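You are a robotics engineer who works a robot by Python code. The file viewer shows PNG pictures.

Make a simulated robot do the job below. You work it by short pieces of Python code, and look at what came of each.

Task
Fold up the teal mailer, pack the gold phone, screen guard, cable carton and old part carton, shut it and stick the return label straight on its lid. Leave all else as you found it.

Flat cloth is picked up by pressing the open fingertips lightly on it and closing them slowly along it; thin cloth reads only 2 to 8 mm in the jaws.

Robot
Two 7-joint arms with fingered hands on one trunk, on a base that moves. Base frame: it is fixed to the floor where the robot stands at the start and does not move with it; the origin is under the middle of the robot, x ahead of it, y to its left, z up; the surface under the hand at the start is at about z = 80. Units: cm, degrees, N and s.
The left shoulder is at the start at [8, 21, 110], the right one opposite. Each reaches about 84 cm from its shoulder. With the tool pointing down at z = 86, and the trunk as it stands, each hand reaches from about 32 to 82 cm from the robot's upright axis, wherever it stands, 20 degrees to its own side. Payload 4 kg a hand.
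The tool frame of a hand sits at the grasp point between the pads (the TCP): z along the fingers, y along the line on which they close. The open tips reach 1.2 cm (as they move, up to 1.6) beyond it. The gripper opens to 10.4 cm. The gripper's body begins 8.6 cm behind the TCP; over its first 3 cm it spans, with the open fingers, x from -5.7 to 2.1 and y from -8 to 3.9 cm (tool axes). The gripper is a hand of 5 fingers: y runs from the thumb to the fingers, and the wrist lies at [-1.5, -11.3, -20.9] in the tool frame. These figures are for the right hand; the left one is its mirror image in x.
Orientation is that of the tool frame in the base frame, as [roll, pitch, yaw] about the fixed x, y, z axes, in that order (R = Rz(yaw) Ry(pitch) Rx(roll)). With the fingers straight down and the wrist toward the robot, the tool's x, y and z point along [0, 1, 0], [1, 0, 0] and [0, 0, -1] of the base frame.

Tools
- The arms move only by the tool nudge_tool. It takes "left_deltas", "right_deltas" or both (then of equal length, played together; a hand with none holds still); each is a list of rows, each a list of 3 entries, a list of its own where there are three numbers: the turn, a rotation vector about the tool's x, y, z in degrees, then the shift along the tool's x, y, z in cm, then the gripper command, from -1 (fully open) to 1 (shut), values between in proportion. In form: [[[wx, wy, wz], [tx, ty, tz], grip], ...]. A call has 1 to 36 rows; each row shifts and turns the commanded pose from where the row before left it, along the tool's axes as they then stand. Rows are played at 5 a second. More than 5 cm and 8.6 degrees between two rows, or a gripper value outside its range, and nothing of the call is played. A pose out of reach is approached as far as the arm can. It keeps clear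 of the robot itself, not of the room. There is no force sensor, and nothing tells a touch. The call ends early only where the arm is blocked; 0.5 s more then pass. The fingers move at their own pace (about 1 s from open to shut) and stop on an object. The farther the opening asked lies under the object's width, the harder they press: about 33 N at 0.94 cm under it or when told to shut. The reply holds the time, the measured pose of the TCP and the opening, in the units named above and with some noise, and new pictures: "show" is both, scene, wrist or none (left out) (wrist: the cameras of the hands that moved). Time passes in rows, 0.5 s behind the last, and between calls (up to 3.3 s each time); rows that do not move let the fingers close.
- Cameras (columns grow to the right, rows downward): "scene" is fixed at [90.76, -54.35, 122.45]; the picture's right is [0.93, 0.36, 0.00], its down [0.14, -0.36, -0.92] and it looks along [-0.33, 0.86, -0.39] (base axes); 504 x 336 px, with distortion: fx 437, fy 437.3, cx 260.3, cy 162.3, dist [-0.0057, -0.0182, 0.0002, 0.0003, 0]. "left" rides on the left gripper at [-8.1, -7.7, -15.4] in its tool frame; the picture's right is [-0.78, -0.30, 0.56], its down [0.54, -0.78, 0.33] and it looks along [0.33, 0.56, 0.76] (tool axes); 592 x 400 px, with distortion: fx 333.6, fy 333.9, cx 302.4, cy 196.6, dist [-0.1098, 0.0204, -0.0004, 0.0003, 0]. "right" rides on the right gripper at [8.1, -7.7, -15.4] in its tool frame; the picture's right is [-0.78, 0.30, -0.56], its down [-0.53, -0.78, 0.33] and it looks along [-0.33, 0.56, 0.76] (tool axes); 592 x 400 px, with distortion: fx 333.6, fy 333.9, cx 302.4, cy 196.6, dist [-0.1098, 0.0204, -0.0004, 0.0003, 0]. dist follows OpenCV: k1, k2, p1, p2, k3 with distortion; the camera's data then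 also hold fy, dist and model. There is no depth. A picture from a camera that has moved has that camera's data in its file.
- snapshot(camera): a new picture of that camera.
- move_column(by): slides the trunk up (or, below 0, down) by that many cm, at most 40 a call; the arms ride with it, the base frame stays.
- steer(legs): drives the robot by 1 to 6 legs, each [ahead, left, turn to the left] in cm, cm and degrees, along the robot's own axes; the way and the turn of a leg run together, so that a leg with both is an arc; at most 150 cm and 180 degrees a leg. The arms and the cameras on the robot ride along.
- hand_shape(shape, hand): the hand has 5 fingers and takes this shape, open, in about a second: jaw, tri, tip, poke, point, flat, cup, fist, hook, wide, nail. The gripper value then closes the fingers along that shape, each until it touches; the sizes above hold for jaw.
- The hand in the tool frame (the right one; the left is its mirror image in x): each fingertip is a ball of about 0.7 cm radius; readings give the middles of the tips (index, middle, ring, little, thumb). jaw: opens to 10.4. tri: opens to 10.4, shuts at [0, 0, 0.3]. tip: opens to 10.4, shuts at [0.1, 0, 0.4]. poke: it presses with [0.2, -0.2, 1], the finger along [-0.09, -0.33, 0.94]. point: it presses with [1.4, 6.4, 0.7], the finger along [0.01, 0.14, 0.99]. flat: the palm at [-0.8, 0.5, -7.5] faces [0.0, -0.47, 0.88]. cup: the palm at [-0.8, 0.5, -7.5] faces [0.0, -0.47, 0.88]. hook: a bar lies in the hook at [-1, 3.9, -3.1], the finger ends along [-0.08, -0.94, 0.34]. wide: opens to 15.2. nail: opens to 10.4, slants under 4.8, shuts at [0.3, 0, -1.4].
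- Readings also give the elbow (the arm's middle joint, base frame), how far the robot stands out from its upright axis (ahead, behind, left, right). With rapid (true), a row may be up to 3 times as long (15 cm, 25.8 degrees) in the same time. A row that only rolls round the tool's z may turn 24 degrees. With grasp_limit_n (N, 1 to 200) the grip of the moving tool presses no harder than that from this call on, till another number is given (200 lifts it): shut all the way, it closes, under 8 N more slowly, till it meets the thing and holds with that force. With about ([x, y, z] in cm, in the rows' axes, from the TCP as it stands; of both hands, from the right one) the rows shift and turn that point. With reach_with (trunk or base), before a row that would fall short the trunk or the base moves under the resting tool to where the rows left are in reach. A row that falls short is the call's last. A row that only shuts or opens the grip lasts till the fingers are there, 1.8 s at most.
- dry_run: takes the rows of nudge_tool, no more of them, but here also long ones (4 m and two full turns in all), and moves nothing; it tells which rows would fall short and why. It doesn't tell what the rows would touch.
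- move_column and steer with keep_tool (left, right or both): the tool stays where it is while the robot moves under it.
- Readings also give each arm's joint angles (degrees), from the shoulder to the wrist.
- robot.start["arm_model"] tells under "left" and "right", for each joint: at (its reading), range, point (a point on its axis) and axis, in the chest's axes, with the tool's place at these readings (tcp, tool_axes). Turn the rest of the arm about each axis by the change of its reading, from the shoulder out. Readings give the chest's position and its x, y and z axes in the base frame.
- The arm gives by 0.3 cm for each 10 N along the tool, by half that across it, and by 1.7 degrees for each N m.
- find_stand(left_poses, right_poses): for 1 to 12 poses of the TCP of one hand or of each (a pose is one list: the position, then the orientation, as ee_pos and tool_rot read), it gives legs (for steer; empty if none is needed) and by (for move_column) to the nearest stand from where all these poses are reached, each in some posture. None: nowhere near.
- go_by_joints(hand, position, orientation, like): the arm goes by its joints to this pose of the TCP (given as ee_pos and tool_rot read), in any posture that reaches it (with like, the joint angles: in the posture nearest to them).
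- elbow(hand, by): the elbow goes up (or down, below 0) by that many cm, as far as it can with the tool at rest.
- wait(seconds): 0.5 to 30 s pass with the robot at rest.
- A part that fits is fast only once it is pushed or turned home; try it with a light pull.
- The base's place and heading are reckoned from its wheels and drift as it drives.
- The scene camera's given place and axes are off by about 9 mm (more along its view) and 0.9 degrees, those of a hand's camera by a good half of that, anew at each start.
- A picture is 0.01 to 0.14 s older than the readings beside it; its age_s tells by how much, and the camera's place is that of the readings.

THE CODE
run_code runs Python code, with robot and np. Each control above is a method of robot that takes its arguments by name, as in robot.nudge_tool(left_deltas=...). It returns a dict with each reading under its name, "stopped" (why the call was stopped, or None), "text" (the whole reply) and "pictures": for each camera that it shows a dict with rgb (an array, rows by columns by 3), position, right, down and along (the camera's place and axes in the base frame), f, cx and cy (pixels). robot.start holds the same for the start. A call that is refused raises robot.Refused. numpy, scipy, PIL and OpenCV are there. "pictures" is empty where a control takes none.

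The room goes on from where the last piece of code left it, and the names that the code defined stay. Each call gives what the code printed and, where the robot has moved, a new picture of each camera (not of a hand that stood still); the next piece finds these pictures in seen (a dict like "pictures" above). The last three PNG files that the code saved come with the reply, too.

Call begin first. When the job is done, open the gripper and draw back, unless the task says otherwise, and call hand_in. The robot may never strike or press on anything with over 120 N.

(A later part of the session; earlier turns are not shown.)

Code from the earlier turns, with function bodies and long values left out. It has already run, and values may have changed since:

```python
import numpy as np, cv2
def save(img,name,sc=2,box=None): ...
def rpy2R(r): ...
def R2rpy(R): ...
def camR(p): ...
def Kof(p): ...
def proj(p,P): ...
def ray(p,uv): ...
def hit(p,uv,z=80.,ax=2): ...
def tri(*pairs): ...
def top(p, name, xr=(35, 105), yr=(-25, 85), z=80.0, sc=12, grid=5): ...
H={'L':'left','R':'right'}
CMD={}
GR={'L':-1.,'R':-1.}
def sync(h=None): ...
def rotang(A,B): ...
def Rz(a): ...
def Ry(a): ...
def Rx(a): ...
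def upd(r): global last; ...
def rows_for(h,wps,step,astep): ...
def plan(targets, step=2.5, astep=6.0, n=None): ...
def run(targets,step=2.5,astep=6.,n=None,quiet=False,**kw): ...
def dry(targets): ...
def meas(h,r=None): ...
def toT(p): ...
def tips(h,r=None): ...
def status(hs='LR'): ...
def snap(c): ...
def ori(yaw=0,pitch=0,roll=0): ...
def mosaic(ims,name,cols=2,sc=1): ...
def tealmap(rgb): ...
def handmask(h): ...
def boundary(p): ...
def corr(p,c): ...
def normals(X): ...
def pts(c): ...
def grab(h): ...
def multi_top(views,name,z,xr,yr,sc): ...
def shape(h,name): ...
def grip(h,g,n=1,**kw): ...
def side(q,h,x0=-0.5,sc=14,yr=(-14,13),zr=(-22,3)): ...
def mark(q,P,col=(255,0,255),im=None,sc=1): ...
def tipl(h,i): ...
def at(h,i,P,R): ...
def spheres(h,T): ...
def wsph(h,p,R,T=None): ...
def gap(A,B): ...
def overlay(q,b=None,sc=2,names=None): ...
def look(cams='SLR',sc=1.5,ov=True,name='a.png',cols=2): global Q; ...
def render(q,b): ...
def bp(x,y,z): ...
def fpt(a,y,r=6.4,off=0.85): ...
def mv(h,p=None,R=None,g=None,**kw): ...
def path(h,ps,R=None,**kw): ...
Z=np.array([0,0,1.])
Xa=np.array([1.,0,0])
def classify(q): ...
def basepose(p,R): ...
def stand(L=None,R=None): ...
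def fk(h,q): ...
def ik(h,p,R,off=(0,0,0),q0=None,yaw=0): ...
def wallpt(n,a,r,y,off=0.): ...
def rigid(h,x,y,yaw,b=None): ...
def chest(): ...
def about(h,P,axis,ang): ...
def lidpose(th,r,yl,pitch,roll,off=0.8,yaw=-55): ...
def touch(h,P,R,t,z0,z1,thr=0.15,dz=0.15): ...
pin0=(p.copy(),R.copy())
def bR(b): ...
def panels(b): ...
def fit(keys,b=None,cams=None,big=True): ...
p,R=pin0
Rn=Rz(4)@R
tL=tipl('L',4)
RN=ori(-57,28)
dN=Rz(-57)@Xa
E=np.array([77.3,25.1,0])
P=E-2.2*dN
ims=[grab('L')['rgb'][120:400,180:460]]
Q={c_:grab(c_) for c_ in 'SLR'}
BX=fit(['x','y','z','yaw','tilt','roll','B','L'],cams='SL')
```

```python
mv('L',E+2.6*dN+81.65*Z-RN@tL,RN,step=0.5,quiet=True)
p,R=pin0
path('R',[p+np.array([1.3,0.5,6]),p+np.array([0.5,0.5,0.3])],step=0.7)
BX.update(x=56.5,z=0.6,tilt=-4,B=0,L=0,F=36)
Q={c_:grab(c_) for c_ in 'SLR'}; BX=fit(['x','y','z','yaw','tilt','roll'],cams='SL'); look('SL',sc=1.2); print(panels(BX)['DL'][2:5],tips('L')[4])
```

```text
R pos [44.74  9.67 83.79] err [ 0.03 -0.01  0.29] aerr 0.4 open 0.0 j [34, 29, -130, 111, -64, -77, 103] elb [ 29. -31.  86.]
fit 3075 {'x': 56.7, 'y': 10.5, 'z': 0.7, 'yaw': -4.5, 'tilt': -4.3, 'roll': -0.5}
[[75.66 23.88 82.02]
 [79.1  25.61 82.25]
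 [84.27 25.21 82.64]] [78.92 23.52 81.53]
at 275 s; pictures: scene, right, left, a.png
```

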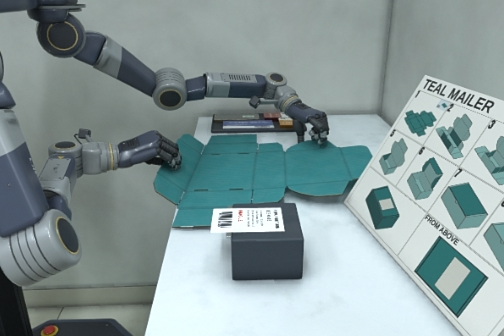

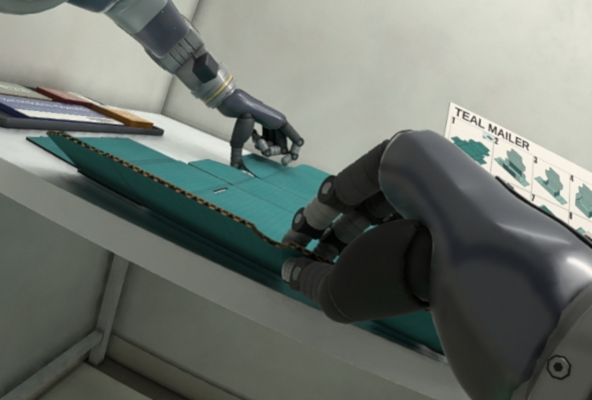

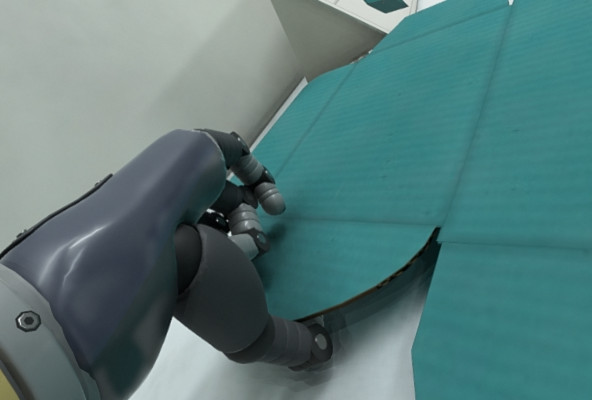

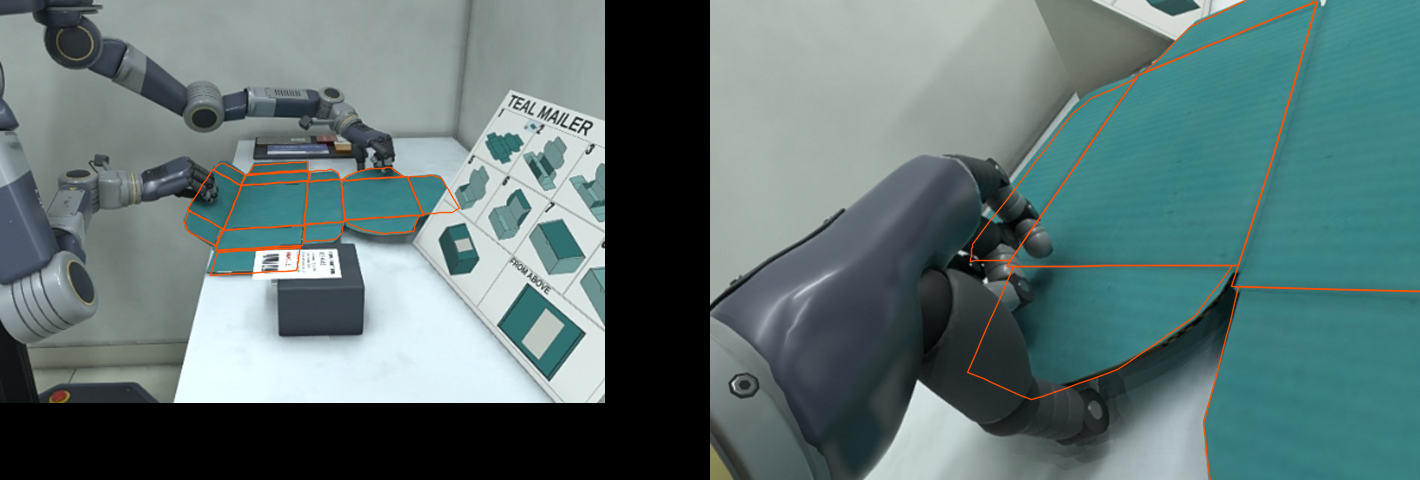

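```python
grip('R',0.2); p,R=CMD['R']
run({'R':[(p-4*R[:,2],R,None),(p-4*R[:,2]+10*Z,R,None)]},quiet=True)
BX.update(z=0,tilt=0,roll=0,B=7)
RH=ori(62,0); pH=bp(-1.5,1.2,1.25)
run({'R':[([50,3,96],ori(30,15),-1),(pH+8*Z,RH,-1),(pH+2*Z,RH,-1)]},step=4,astep=8,quiet=True)
mv('R',pH-0.55*Z,step=0.6)
def lidpose(th,r,yl,pitch,roll,off=0.85,yaw=-53):
    R=Rz(BX['yaw'])@Ry(-roll)@ori(yaw,pitch); return wallpt('B',th,r,yl,off)-R@tL,R
wp=[(*lidpose(th,13.6,14.6-0.02*(th-10),30,max(0,th-22)*0.95),None) for th in range(12,46,4)]
print(wp[0][0]-CMD['L'][0]); run({'L':wp},step=1,astep=4); status('R')
BX['B']=44; look('SL',sc=1.2)
```

```text
R pos [55.51 11.73 81.39] err [ 0.19 -0.04  0.54] aerr 1.0 open 9.49 j [3, 45, -56, 88, 40, -74, -2] elb [ 38. -24.  90.]
[0.   0.42 0.61]
L pos [77.34 20.51 89.83] err [ 0.12  0.36 -0.15] aerr 0.4 open 4.7 j [35, 48, -28, 58, 95, -66, -91] elb [34. 34. 90.]
R pos [55.55 11.74 81.42] err [ 0.23 -0.03  0.57] aerr 1.1 open 9.59 j [3, 45, -56, 88, 39, -73, -2] elb [ 37. -24.  90.]
at 290 s; pictures: scene, right, left, a.png
```

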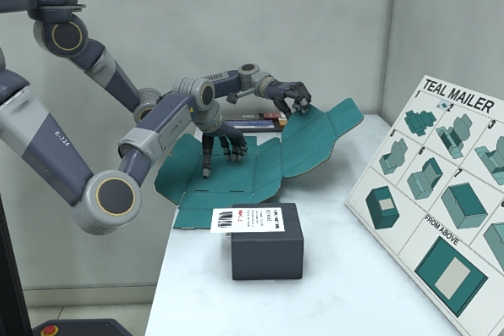

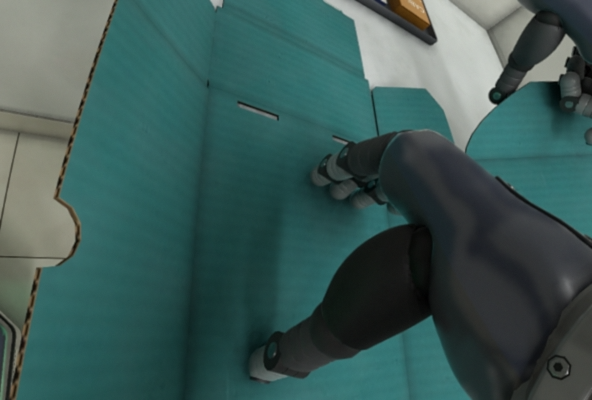

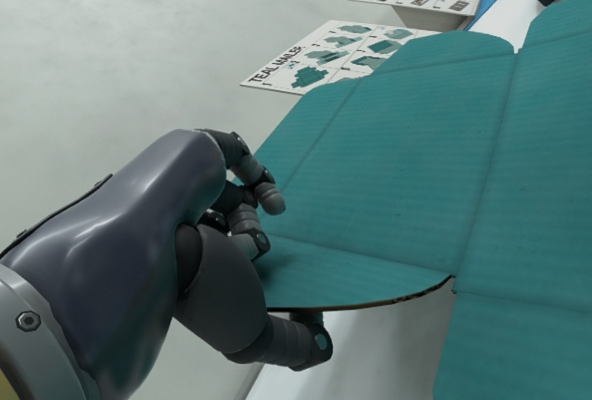

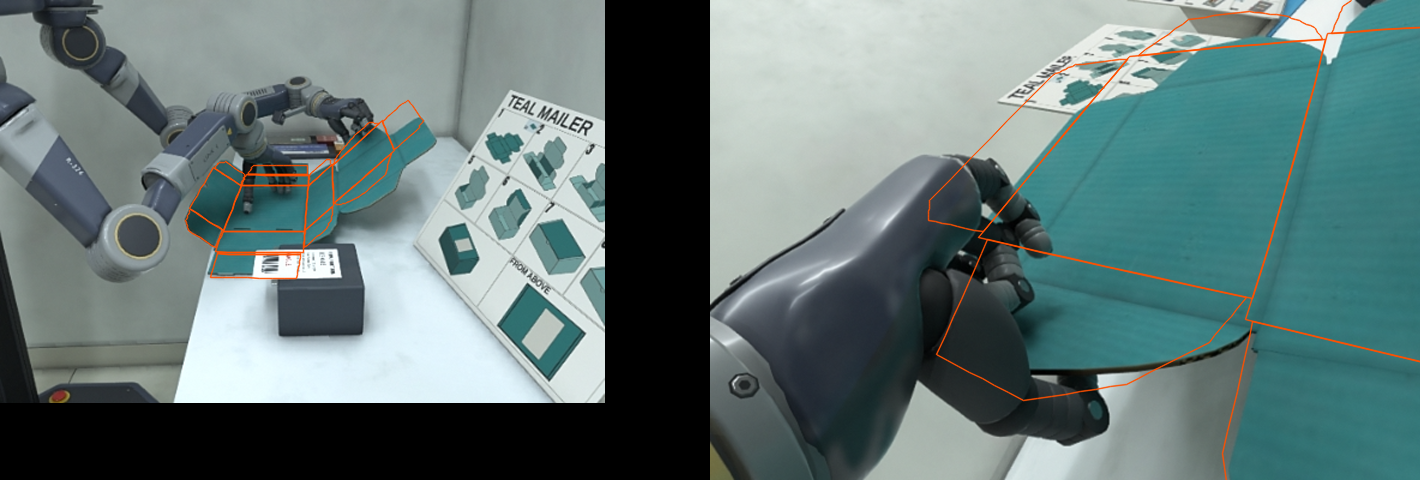

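```python
def arcB(a0,a1,st): return [(*lidpose(th,13.6,13.9-0.008*(th-45),30,min(62,(th-22)*0.95)),None) for th in np.arange(a0,a1+0.1*np.sign(st),st)]
wp=arcB(48,72,4); run({'L':wp},step=1,astep=4); q1=grab('L')
wp=arcB(76,96,4); print([gap(wsph('L',p,R),wsph('R',*CMD['R']))[0] for p,R,_ in wp]); print(dry({'L':wp}).split('\n')[0])
```

```text
L pos [71.37 20.8  94.36] err [ 0.16  0.42 -0.17] aerr 0.2 open 4.7 j [39, 31, -20, 76, 104, -70, -114] elb [28. 30. 85.]
[np.float64(8.2), np.float64(8.2), np.float64(8.3), np.float64(8.4), np.float64(8.9), np.float64(9.2)]
every row is in reach
at 296 s; pictures: scene, left
```

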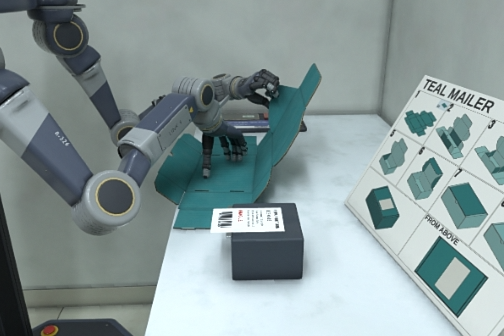

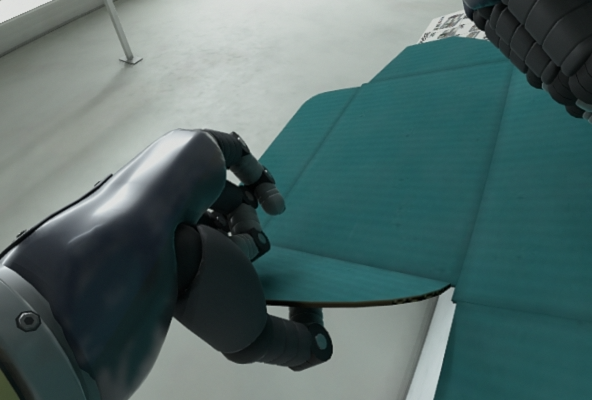

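```python
wp=arcB(76,104,4); run({'L':wp},step=1,astep=4); status('R')
Q={c_:grab(c_) for c_ in 'SLR'}; BX.update(B=90,L=8,DL=22); BX=fit(['x','y','yaw','B','L','DL'],cams='SL'); look('SL',sc=1)
```

```text
L pos [63.53 21.18 95.51] err [0.26 0.44 0.01] aerr 1.1 open 4.79 j [42, 17, -14, 88, 110, -79, -128] elb [22. 26. 83.]
R pos [55.4  11.72 81.37] err [ 0.07 -0.05  0.52] aerr 1.2 open 9.49 j [3, 45, -56, 88, 40, -73, -2] elb [ 37. -24.  90.]
fit 1550 {'x': 56.3, 'y': 10.7, 'yaw': -5.2, 'B': 91.6, 'L': -6.9, 'DL': 41.7}
at 305 s; pictures: scene, left, a.png
```

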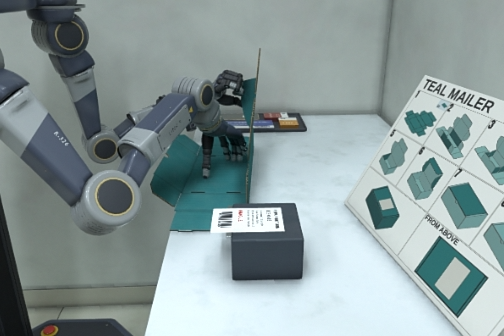

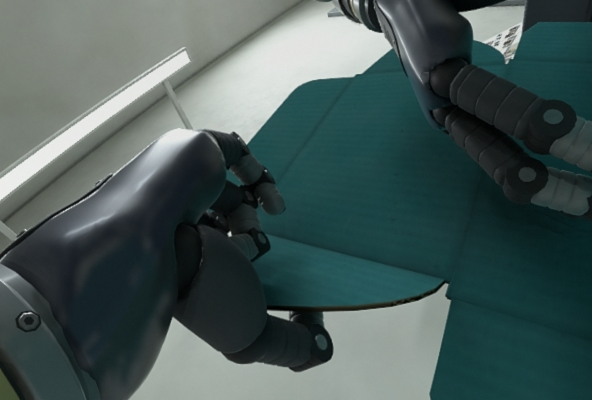

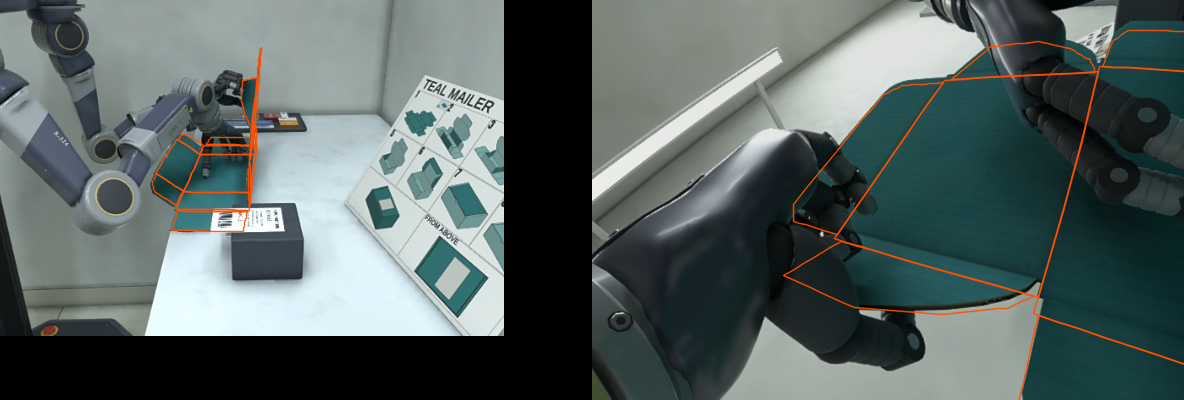

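```python
wp=arcB(100,56,-4); run({'L':wp},step=1.5,astep=5,quiet=True)
p,R=CMD['L']; run({'L':[(p+np.array([0,5,0]),R,None),(np.array([66,32,97]),ori(-45,20),None)]},step=1.5,astep=6)
Q={c_:grab(c_) for c_ in 'SLR'}; BX.update(B=48,L=-3,DL=8); BX=fit(['x','y','yaw','B','L','DL']); look('SL',sc=1)
```

```text
L pos [66.06 32.4  96.89] err [ 0.06  0.4  -0.11] aerr 0.4 open 4.7 j [55, 56, -32, 80, 79, -88, -43] elb [30. 41. 94.]
fit 4032 {'x': 55.8, 'y': 10.2, 'yaw': -4.7, 'B': 52.5, 'L': -2.9, 'DL': 21.8}
at 319 s; pictures: scene, left, a.png
```

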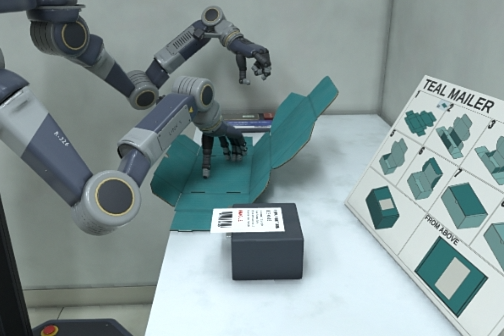

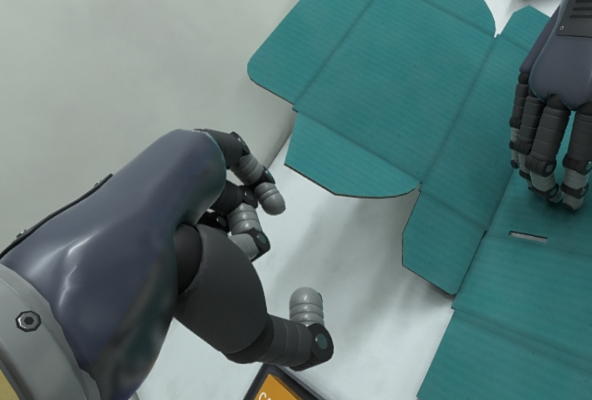

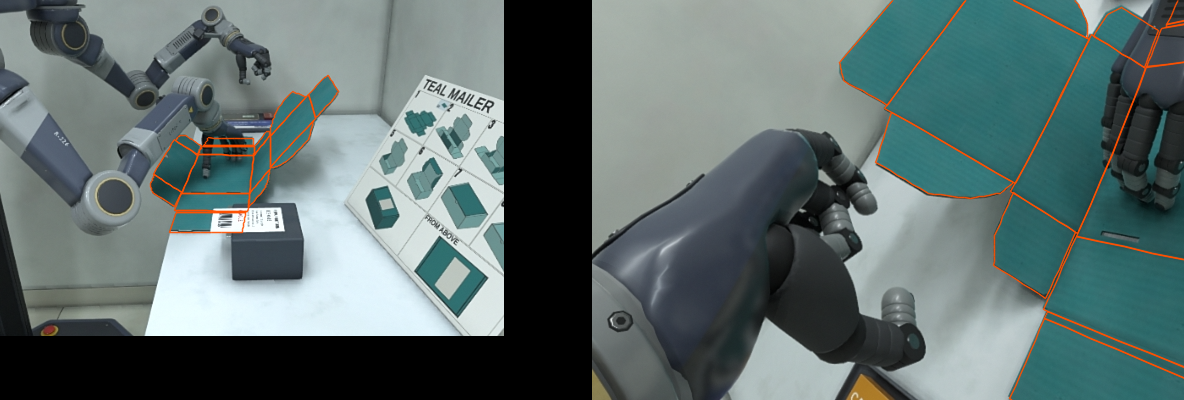

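```python
def ptpoly(C,P):
    n=np.cross(P[1]-P[0],P[-1]-P[0]); n/=np.linalg.norm(n); d=(C-P[0])@n; Cp=C-d[:,None]*n
    ins=np.ones(len(C),bool); best=np.full(len(C),1e9); cen=P.mean(0)
    for i in range(len(P)):
        a,b=P[i],P[(i+1)%len(P)]; m=np.cross(n,b-a); m*=np.sign((cen-a)@m); ins&=(Cp-a)@m>=0
        t=np.clip((C-a)@(b-a)/((b-a)@(b-a)),0,1); best=np.minimum(best,np.linalg.norm(C-a-t[:,None]*(b-a),axis=1))
    return np.where(ins,np.abs(d),best)
NAMES=['cam','brk','fl1','fl2','wr','tb1','tb2']+['palm']*9+[f+str(k) for f in('ix','md','rg','lt','th') for k in range(6)]
def pgap(S,b=None,lim=1.0,skip=()):
    o={}
    for n,P in panels(b or BX).items():
        if n in skip: continue
        d=ptpoly(S[:,:3],P)-S[:,3]-0.15; i=d.argmin()
        if d[i]<lim: o[n]=(round(float(d[i]),1),NAMES[i])
    return o
mv('R',CMD['R'][0]+10*Z,quiet=True)
shape('L','jaw'); grip('R',-1)
r=upd(robot.steer(legs=[[-4,0,0]],keep_tool='both')); print(r['stopped'],r['robot x, y, heading'])
Q={c_:grab(c_) for c_ in 'SLR'}; BX=fit(['x','y','yaw','B'],cams='LR',big=False)
RL=ori(-42,0); pL=bp(0,23.2,1.25); tR=tipl('R',1)
def hookpose(th,yl=1,r=26.3):
    R=ori(np.interp(th,[50,150],[28,35]),np.interp(th,[50,90,150],[8,15,15])); return wallpt('B',th,r,yl,1.0)-R@tR,R
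for th in(40,50,90,120,140,158):
    p,R=hookpose(th); b=dict(BX,B=max(th,52))
    print(th,p,ik('R',p,R),gap(wsph('L',pL,RL),wsph('R',p,R))[0],pgap(wsph('L',pL,RL),b,1.5,('IL',)),pgap(wsph('R',p,R),b))
print(ik('L',pL,RL))
```

```text
None [4.79, 2.32, 24.1]
fit 2178 {'x': 55.9, 'y': 10.0, 'yaw': -4.4, 'B': 52.2}
40 [78.41  7.02 95.77] (0.0, [-9, 81, -45, 36, 41, -62, 7], [44.0, -18.0, 105.0], [67.0, -1.0, 115.0]) 26.0 {'SL': (0.3, 'ix5'), 'PL': (0.3, 'ix5')} {'L': (0.6, 'th5'), 'T': (-0.8, 'ix1')}
50 [75.3   7.26 99.13] (0.0, [-7, 81, -44, 47, 39, -70, 12], [44.0, -19.0, 105.0], [64.0, -1.0, 118.0]) 26.6 {'SL': (0.3, 'ix5'), 'PL': (0.3, 'ix5')} {'T': (-1.0, 'md4')}
90 [ 58.87   8.3  105.21] (0.0, [-3, 71, -41, 93, 31, -94, 29], [43.0, -21.0, 100.0], [46.0, -1.0, 122.0]) 23.7 {'BL': (1.2, 'md2'), 'SL': (0.3, 'ix5'), 'PL': (0.3, 'ix5')} {'T': (-0.9, 'md4')}
120 [ 45.7    9.11 102.18] (0.0, [-9, 63, -46, 116, 23, -110, 41], [41.0, -18.0, 96.0], [33.0, -1.0, 119.0]) 17.5 {'BL': (0.0, 'ix3'), 'SL': (0.3, 'ix5'), 'PL': (0.3, 'ix5')} {'T': (-0.8, 'md5')}
140 [38.56  9.52 96.58] (0.0, [-12, 52, -57, 127, 11, -113, 49], [37.0, -18.0, 92.0], [26.0, -1.0, 114.0]) 15.9 {'BL': (-0.0, 'ix4'), 'SL': (0.3, 'ix5'), 'PL': (0.3, 'ix5')} {'T': (-1.0, 'ix4')}
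158 [34.09  9.8  89.69] (0.0, [-11, 32, -71, 130, -10, -106, 47], [30.0, -20.0, 85.0], [22.0, -1.0, 107.0]) 17.4 {'BL': (0.2, 'ix5'), 'SL': (0.3, 'ix5'), 'PL': (0.3, 'ix5')} {'T': (-0.8, 'md5')}
(0.0, [60, 43, -45, 84, 61, -88, -46], [23.0, 39.0, 89.0], [50.0, 42.0, 102.0])
at 329 s; pictures: scene, right, left
```

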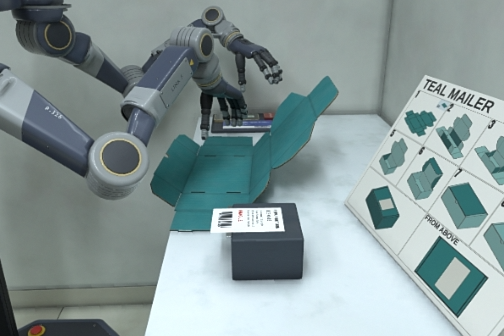

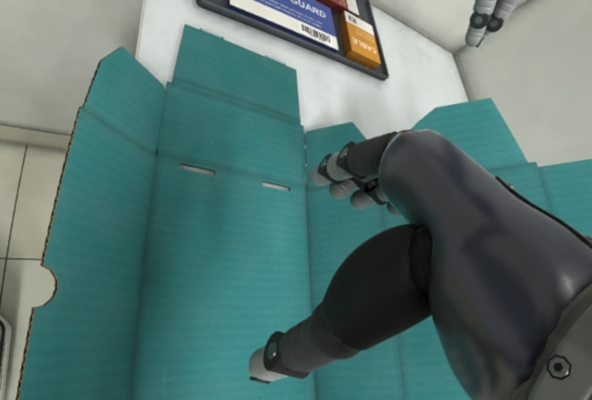

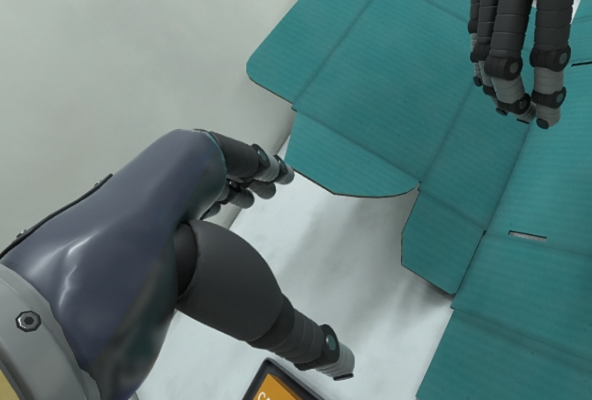

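```python
RL=ori(-38,0); pL=bp(0,23.4,1.25)
p,R=hookpose(44,r=26.8)
run({'L':[(pL+6*Z,RL,-0.7),(pL+2*Z,RL,-0.7)],'R':[([58,8,104],R,-1),(p+np.array([1,0,8]),R,-1)]},step=3,astep=8,quiet=True)
print([pgap(wsph('L',pL,RL),dict(BX,B=th),1.5,('IL','SL','PL')) for th in(100,120,140,160)])
mv('L',pL-0.55*Z,step=0.6)
mv('R',p+np.array([1,0,0.5]),R,step=1.5); q1=grab('S')
run({'R':[(*hookpose(th),None) for th in range(48,121,4)]},step=2,astep=4)
Q={c_:grab(c_) for c_ in 'SLR'}; BX.update(B=118,L=3); BX=fit(['x','y','yaw','B','L','T'],cams='SL'); mosaic([q1['rgb'],overlay(Q['S'],sc=1)],'a.png')
```

```text
[{'BL': (1.4, 'md2')}, {'BL': (0.6, 'ix2')}, {'BL': (0.8, 'ix3')}, {'BL': (1.0, 'ix4')}]
L pos [57.71 33.76 81.31] err [0.01 0.43 0.46] aerr 1.0 open 8.97 j [62, 42, -46, 86, 58, -86, -43] elb [21. 38. 89.]
R pos [78.68  6.45 98.29] err [ 0.08 -0.63  0.26] aerr 0.7 open 9.53 j [-9, 81, -38, 38, 37, -64, 6] elb [ 42. -18. 106.]
R pos [ 45.83   8.83 102.3 ] err [ 0.13 -0.28  0.12] aerr 0.8 open 9.65 j [-6, 62, -49, 118, 23, -108, 44] elb [ 39. -20.  97.]
fit 1489 {'x': 54.9, 'y': 10.4, 'yaw': -6.7, 'B': 113.8, 'L': 6.6, 'T': 16.1}
at 346 s; pictures: scene, right, left, a.png
```

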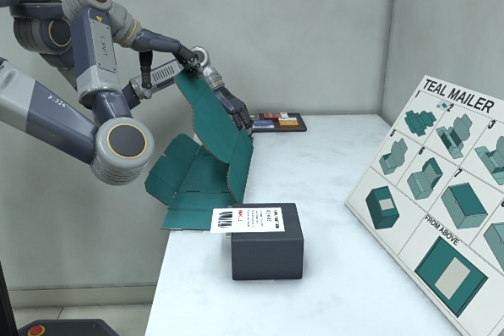

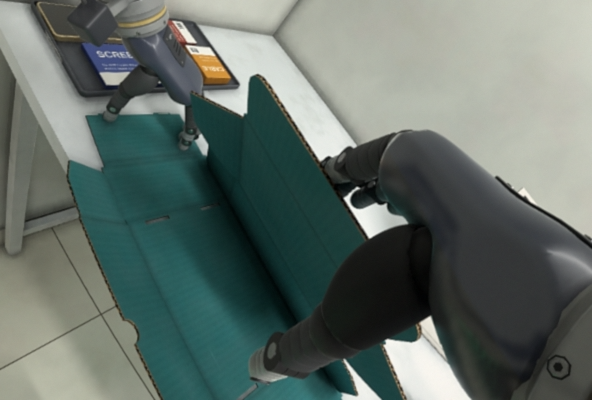

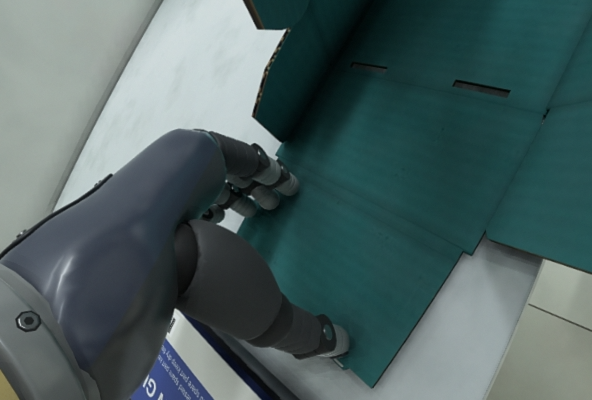

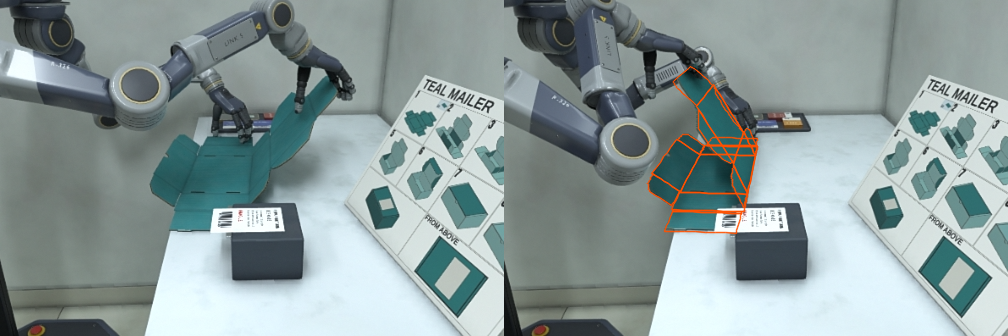

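```python
mv('L',CMD['L'][0]-0.25*Z,quiet=True)
Q={c_:grab(c_) for c_ in 'SLR'}; BX=fit(['x','y','yaw','B','L','T','F']); print(panels(BX)['T'][[2,3]],tips('R')[:3]); look('LR',sc=1)
```

```text
fit 2162 {'x': 54.9, 'y': 10.4, 'yaw': -6.9, 'B': 114.4, 'L': 6.6, 'T': 3.2, 'F': 40.9}
[[ 47.     2.94 104.97]
 [ 48.99  19.42 104.97]] [[ 50.3   12.44 103.65]
 [ 51.31  11.04 103.52]
 [ 52.16   9.62 103.84]]
at 353 s; pictures: scene, a.png
```

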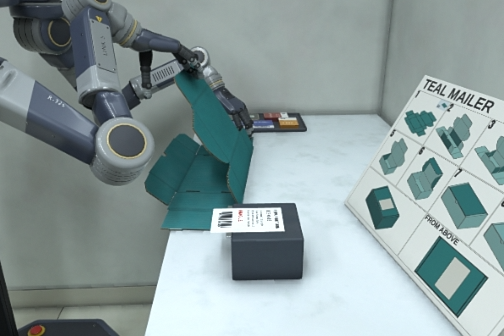

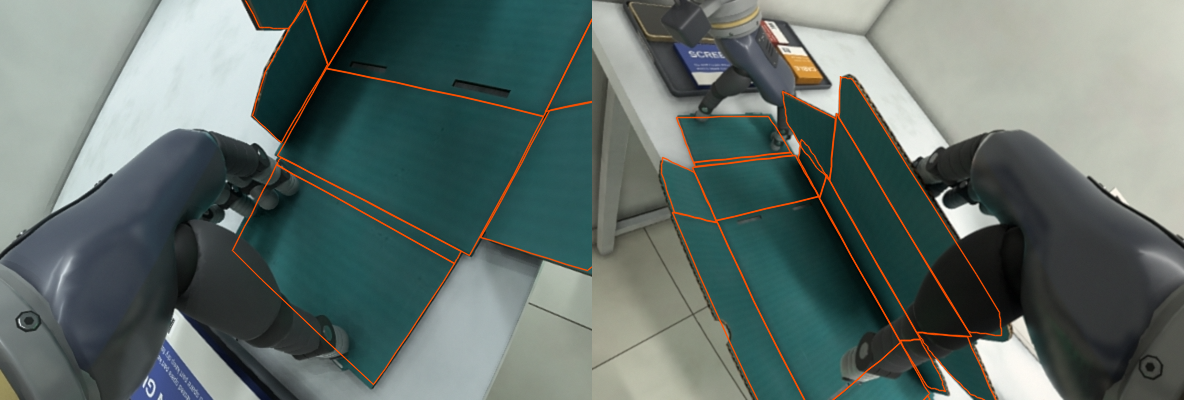

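```python
run({'R':[(*hookpose(th),None) for th in range(124,157,4)]},step=2,astep=4)
Q={c_:grab(c_) for c_ in 'SLR'}; BX.update(B=148,L=8); BX=fit(['x','y','yaw','B','L','T']); im1=overlay(Q['S'],sc=1)
upd(robot.wait(seconds=1))
run({'R':[(*hookpose(th),None) for th in range(152,63,-4)]},step=2.5,astep=4)
Q={c_:grab(c_) for c_ in 'SLR'}; BX.update(B=90,L=2); BX=fit(['x','y','yaw','B','L','T']); mosaic([im1,overlay(Q['S'],sc=1)],'a.png')
```

```text
R pos [33.67 10.82 90.64] err [ 0.13 -0.01  0.12] aerr 1.1 open 9.79 j [-10, 42, -79, 128, -4, -107, 60] elb [ 33. -20.  90.]
fit 2258 {'x': 55.1, 'y': 10.5, 'yaw': -6.4, 'B': 143.3, 'L': 13.6, 'T': 14.1}
R pos [ 69.32   7.02 102.58] err [ 0.07 -0.34  0.01] aerr 0.6 open 9.7 j [-4, 74, -39, 70, 33, -81, 18] elb [ 41. -21. 103.]
fit 2861 {'x': 54.8, 'y': 10.4, 'yaw': -7.0, 'B': 76.0, 'L': 8.1, 'T': 33.5}
at 369 s; pictures: scene, right, a.png
```

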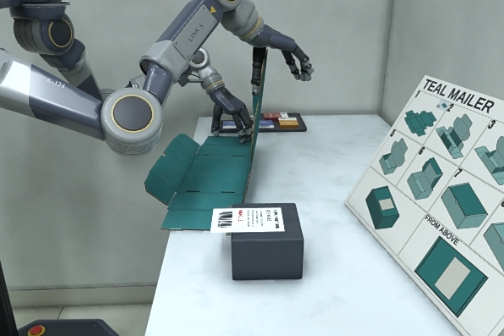

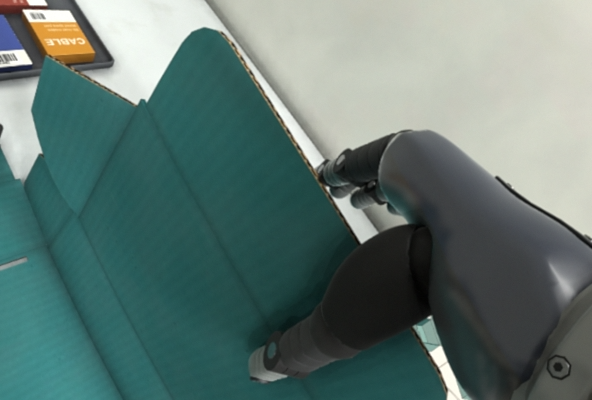

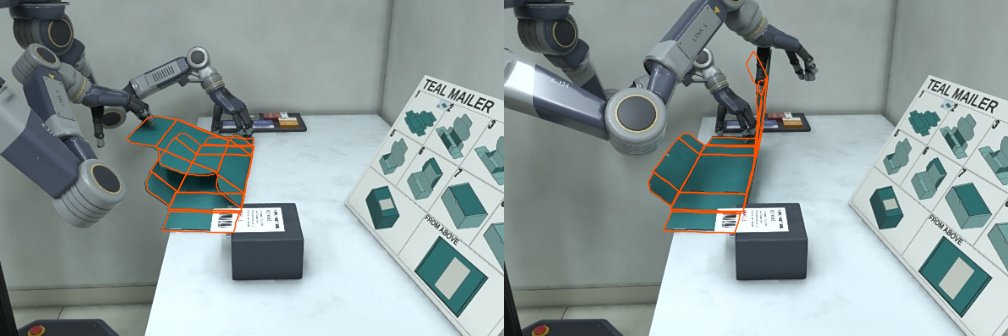

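```python
run({'R':[(*hookpose(th),None) for th in range(68,85,4)]},step=2.5,astep=4,quiet=True)
p,R=CMD['R']; run({'R':[(p+7*Z,R,None),(np.array([52,-8,110]),ori(30,15),None),(np.array([52,-8,98]),ori(25,15),None)]},step=3)
Q={c_:grab(c_) for c_ in 'SLR'}; BX.update(B=88,L=3,T=3); BX=fit(['x','y','yaw','B','L','T','F']); look('SR',sc=1)
```

```text
R pos [51.8  -8.31 97.97] err [-0.2  -0.31 -0.03] aerr 0.6 open 9.7 j [36, 53, -56, 127, 37, -93, 30] elb [ 30. -36.  94.]
fit 2967 {'x': 54.9, 'y': 10.3, 'yaw': -6.8, 'B': 89.8, 'L': 6.7, 'T': 3.8, 'F': 38.8}
at 381 s; pictures: scene, right, a.png
```

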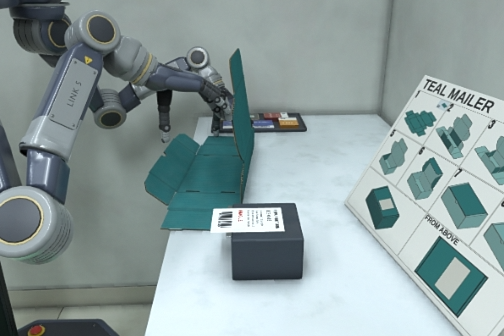

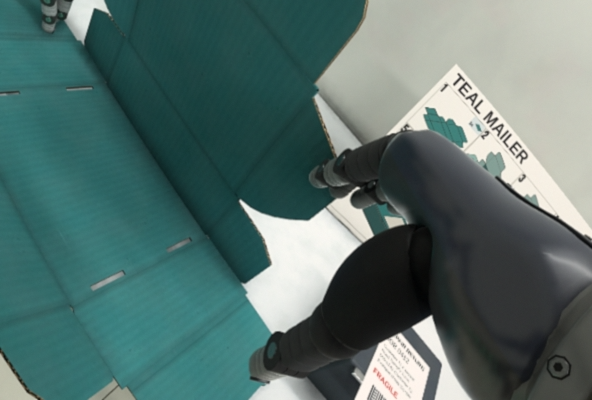

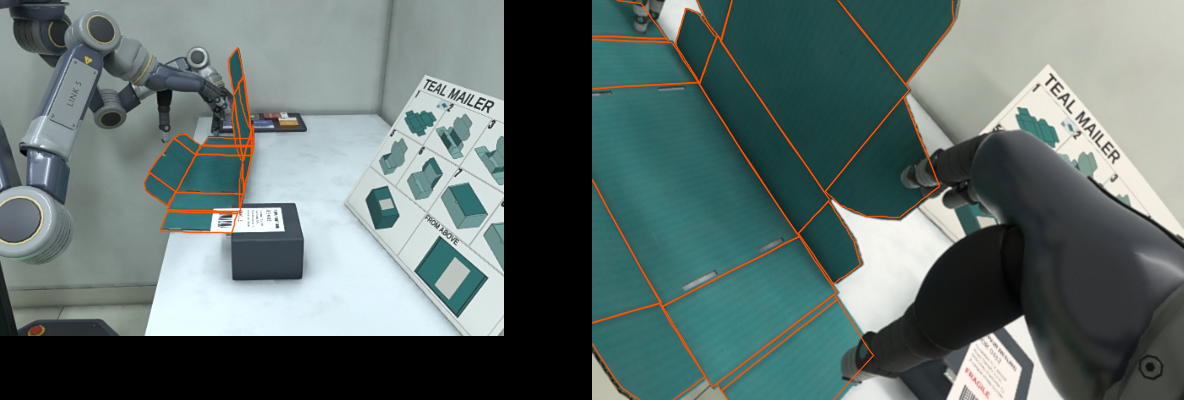

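```python
mv('L',CMD['L'][0]+12*Z,quiet=True); shape('R','point'); grip('R',1); tR=tipl('R',0)
RL=ori(-76,0); pL=bp(2.0,2.5,1.25)
def fpose(a,yl=-2.2,r=5.9):
    R=ori(20,np.interp(a,[40,90,150],[48,35,22])); return wallpt('F',a,r,yl,0.85)-R@tR,R
print(ik('L',pL,RL),pgap(wsph('L',pL,RL),dict(BX,F=148),1.,('base',)))
for a in(25,40,90,120,148):
    p,R=fpose(a); S=wsph('R',p,R); print(a,p,ik('R',p,R),gap(S,wsph('L',pL,RL)),pgap(S,dict(BX,F=max(a,39)),0.5),round((S[:,2]-S[:,3])[S[:,0]>45.5].min(initial=99),1))
print(dry({'L':[(pL+12*Z,RL,None),(pL,RL,None)]}).split('\n')[0])
```

```text
(0.0, [37, 46, -52, 83, 68, -88, -51], [30.0, 35.0, 91.0], [56.0, 24.0, 102.0]) {'F': (-0.2, 'th3'), 'B': (-0.9, 'lt2'), 'L': (-1.1, 'lt1'), 'DL': (0.9, 'fl2')}
25 [38.15  7.02 77.28] (0.0, [7, 41, -135, 101, -51, -104, 109], [35.0, -25.0, 90.0], [17.0, -2.0, 83.0]) (np.float64(13.9), (18, 0)) {} 99.0
40 [38.79  6.94 78.69] (0.01, [-39, -22, -29, 104, -98, -46, 92], [5.0, -30.0, 85.0], [18.0, -2.0, 84.0]) (np.float64(12.7), (19, 0)) {'F': (-0.4, 'ix4')} 99.0
90 [42.1   6.12 82.49] (0.0, [23, 41, -121, 117, -38, -89, 86], [33.0, -31.0, 90.0], [23.0, -3.0, 93.0]) (np.float64(8.8), (18, 0)) {'F': (-0.0, 'ix5')} 85.3
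120 [44.8   5.63 82.72] (0.0, [28, 36, -111, 118, -28, -81, 73], [30.0, -31.0, 88.0], [27.0, -3.0, 96.0]) (np.float64(6.5), (21, 16)) {'F': (-0.0, 'ix5')} 85.0
148 [46.85  5.26 81.62] (0.0, [29, 32, -100, 115, -20, -77, 62], [28.0, -31.0, 87.0], [30.0, -2.0, 97.0]) (np.float64(4.6), (21, 19)) {'F': (-0.0, 'ix5')} 83.3
every row is in reach
at 388 s; pictures: scene, left
```

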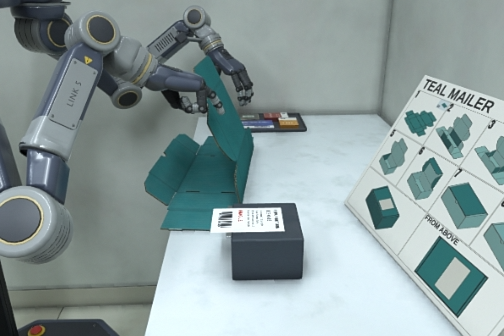

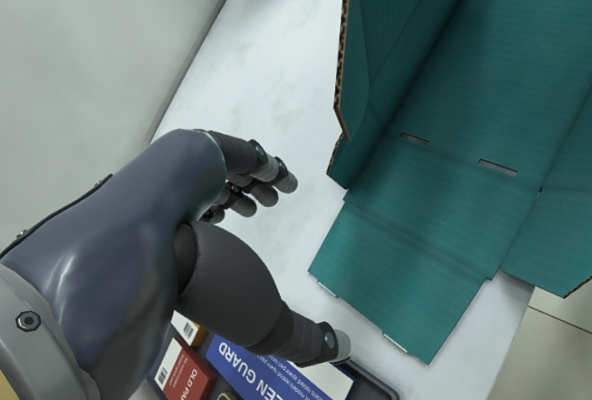

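```python
Q={c_:grab(c_) for c_ in 'SLR'}; BX.update(B=100,L=8); BX=fit(['x','y','yaw','B','L','T','F','DL']); look('SR',sc=1)
upd(robot.wait(seconds=10)); Q={c_:grab(c_) for c_ in 'SLR'}; BX=fit(['B','L','T','F','DL'],big=False)
```

```text
fit 3051 {'x': 55.1, 'y': 10.3, 'yaw': -6.5, 'B': 102.5, 'L': 10.9, 'T': 1.6, 'F': 36.4, 'DL': 26.1}
fit 2918 {'B': 101.9, 'L': 12.2, 'T': -1.6, 'F': 36.6, 'DL': 24.8}
at 398 s; pictures: scene, a.png
```

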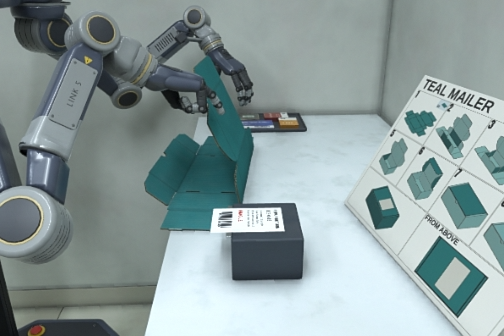

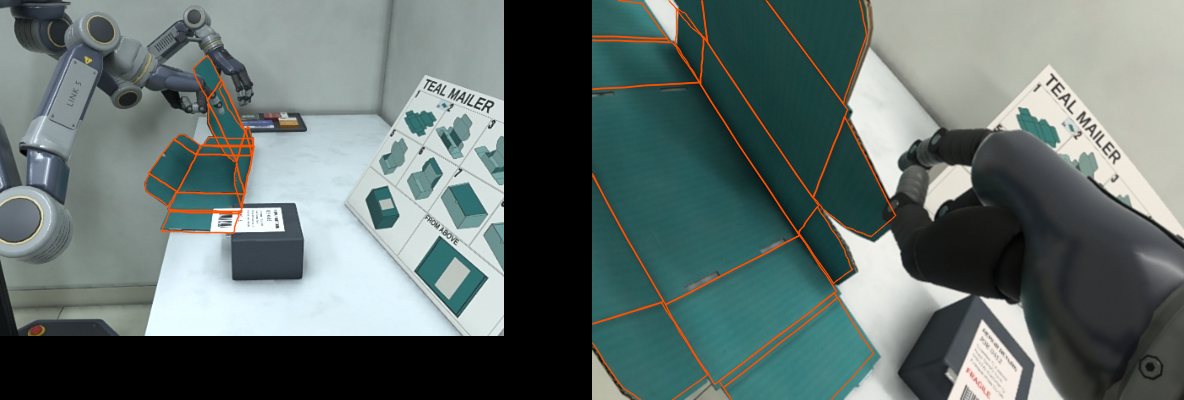

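```python
RL=ori(-76,0); pL=bp(2.3,2.5,1.25)
p,R=fpose(22)
run({'R':[([44,-8,97],ori(25,25),None),(p+np.array([-1,-6,10]),R,None),(p+np.array([-2,0,0]),R,None),(p,R,None)]},step=3,astep=7)
run({'L':[(bp(-5,22,12),ori(-60,0),-1),(bp(-5,6,7),RL,-1),(bp(-3,2.5,4),RL,-1)]},step=3,quiet=True)
path('L',[pL+1.2*Z,pL-0.7*Z],step=0.8)
run({'R':[(*fpose(a),None) for a in range(28,101,6)]},step=1.2,astep=4)
Q={c_:grab(c_) for c_ in 'SLR'}; BX.update(B=85,L=5,F=98); BX=fit(['x','y','yaw','B','L','F'],cams='SL'); look('SL',sc=1)
```

```text
R pos [45.61 -8.27 97.18] err [  7.35 -15.2   20.21] aerr 25.4 open 9.59 j [45, 39, -65, 144, 24, -92, 29] elb [ 25. -35.  88.]
L pos [57.83 12.84 81.19] err [0.2  0.32 0.49] aerr 1.5 open 9.69 j [39, 48, -55, 83, 69, -85, -51] elb [29. 35. 91.]
R pos [ 52.37  -7.92 100.49] err [  9.17 -13.81  17.75] aerr 25.4 open 9.59 j [28, 64, -48, 119, 46, -103, 33] elb [ 35. -35.  98.]
fit 15986 {'x': 51.6, 'y': 11.7, 'yaw': 2.8, 'B': 77.3, 'L': 2.2, 'F': 100.1}
at 412 s; pictures: scene, right, left, a.png
```

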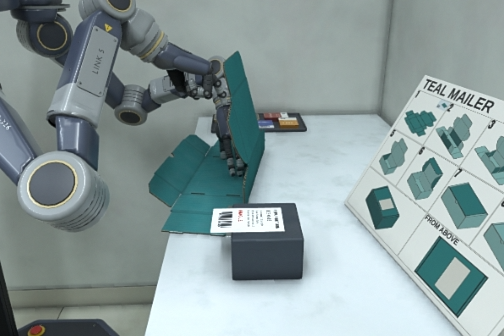

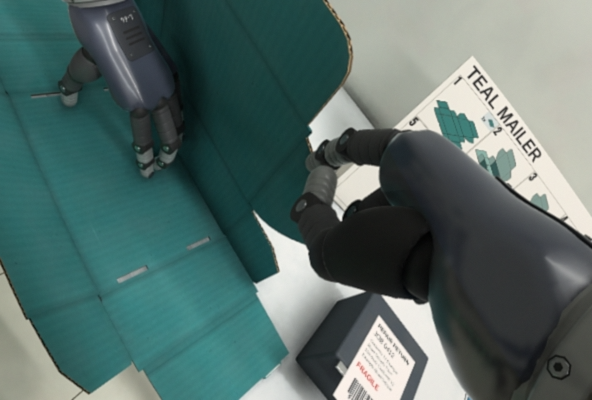

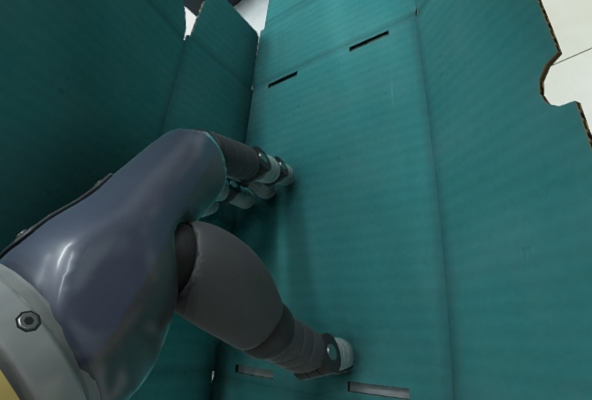

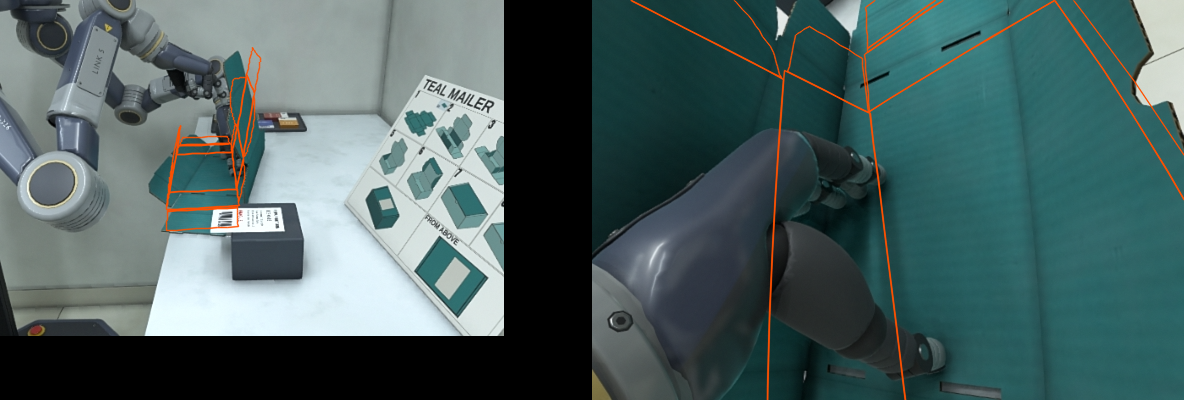

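```python
sync('R')
class Short(Exception): pass
def run(targets,step=2.5,astep=6.,n=None,quiet=False,tol=2.0,**kw):
    out,poses=plan(targets,step,astep,n)
    N=len(next(iter(out.values())))
    for i in range(0,N,36):
        r=upd(robot.nudge_tool(**{H[h]+'_deltas':out[h][i:i+36] for h in out},**kw))
        for h in out:
            pj,Rj,gj=poses[h][min(i+36,N)-1]; CMD[h]=(pj,Rj); GR[h]=gj
        extra=[l for l in r['text'].split('\n') if ':' not in l[:32] or any(w in l for w in('short','reach','blocked'))]
        bad=r['stopped'] or any(np.linalg.norm(meas(h)[0]-CMD[h][0])>tol or rotang(meas(h)[1],CMD[h][1])>8 for h in out)
        if extra: print('NOTE',extra)
        if bad or any('short' in l for l in extra):
            print('STOPPED',r['stopped']); status(list(out))
            for h in out: sync(h)
            raise Short()
    if not quiet: status(list(out))
    return True
BX.update(x=56,y=10,yaw=-11,F=37,B=88,L=8); BX=fit(['x','y','yaw','B','L','F']); look('LR',sc=1)
```

```text
fit 3307 {'x': 56.8, 'y': 9.5, 'yaw': -10.0, 'B': 91.8, 'L': 11.7, 'F': 42.1}
at 415 s; pictures: a.png
```

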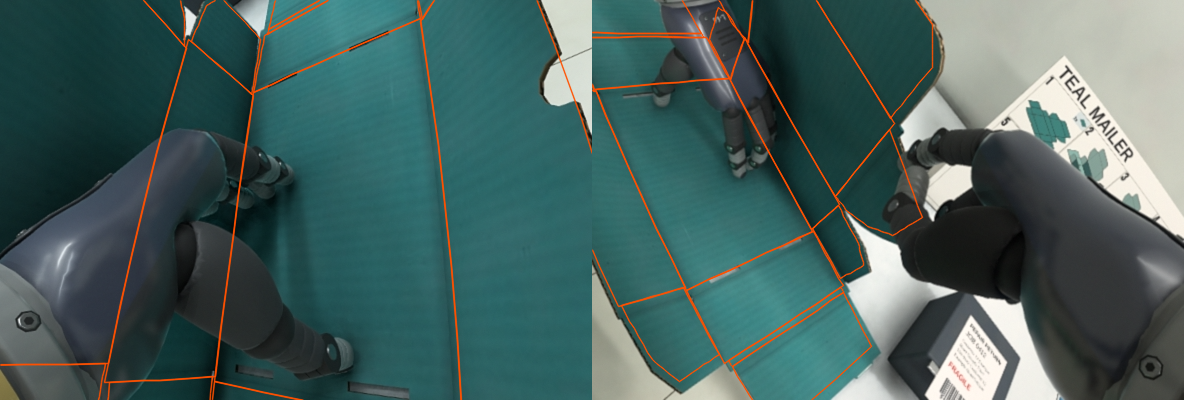

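```python
r=upd(robot.steer(legs=[[-8,0,0]],keep_tool='both')); print(r['stopped'],r['robot x, y, heading']); status()
mv('R',[46,-8,98],ori(20,20),quiet=True); shape('R','jaw'); grip('R',0.2)
Q={c_:grab(c_) for c_ in 'SLR'}; BX=fit(['x','y','yaw','B','L','F'],big=False)
Rg=ori(BX['yaw'],46)@Ry(15); pg=wallpt('F',BX['F'],5.4,-2.5)
wp=[(pg-4*Rg[:,2]+8*Z,Rg,None),(pg-4*Rg[:,2],Rg,None),(pg,Rg,None)]; print(dry({'R':wp}).split('\n')[0],gap(wsph('R',pg,Rg),wsph('L',*CMD['L'])))
run({'R':wp},step=2)
```

```text
None [-2.85, -1.28, 24.2]
L pos [57.71 12.74 81.27] err [0.08 0.21 0.57] aerr 1.5 open 9.43 j [27, 58, -49, 60, 74, -81, -60] elb [26. 34. 95.]
R pos [ 52.31  -7.91 100.61] err [-0.06  0.01  0.12] aerr 0.1 open 9.59 j [26, 67, -47, 102, 46, -93, 24] elb [ 28. -34.  99.]
NOTE ["right joints allow a turn about the tool's z of: [40.0, -220.0]"]
NOTE ["right joints allow a turn about the tool's z of: [40.0, -220.0]"]
fit 5083 {'x': 57.0, 'y': 9.1, 'yaw': -10.4, 'B': 93.0, 'L': 9.2, 'F': 36.9}
every row is in reach (np.float64(7.9), (18, 0))
NOTE ["right joints allow a turn about the tool's z of: [160.0, -130.0]"]
R pos [45.06  8.44 83.41] err [ 0.12 -0.28  0.02] aerr 0.2 open 4.16 j [4, 28, -87, 93, -57, -84, 96] elb [ 18. -24.  85.]
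at 427 s; pictures: scene, right, left
```

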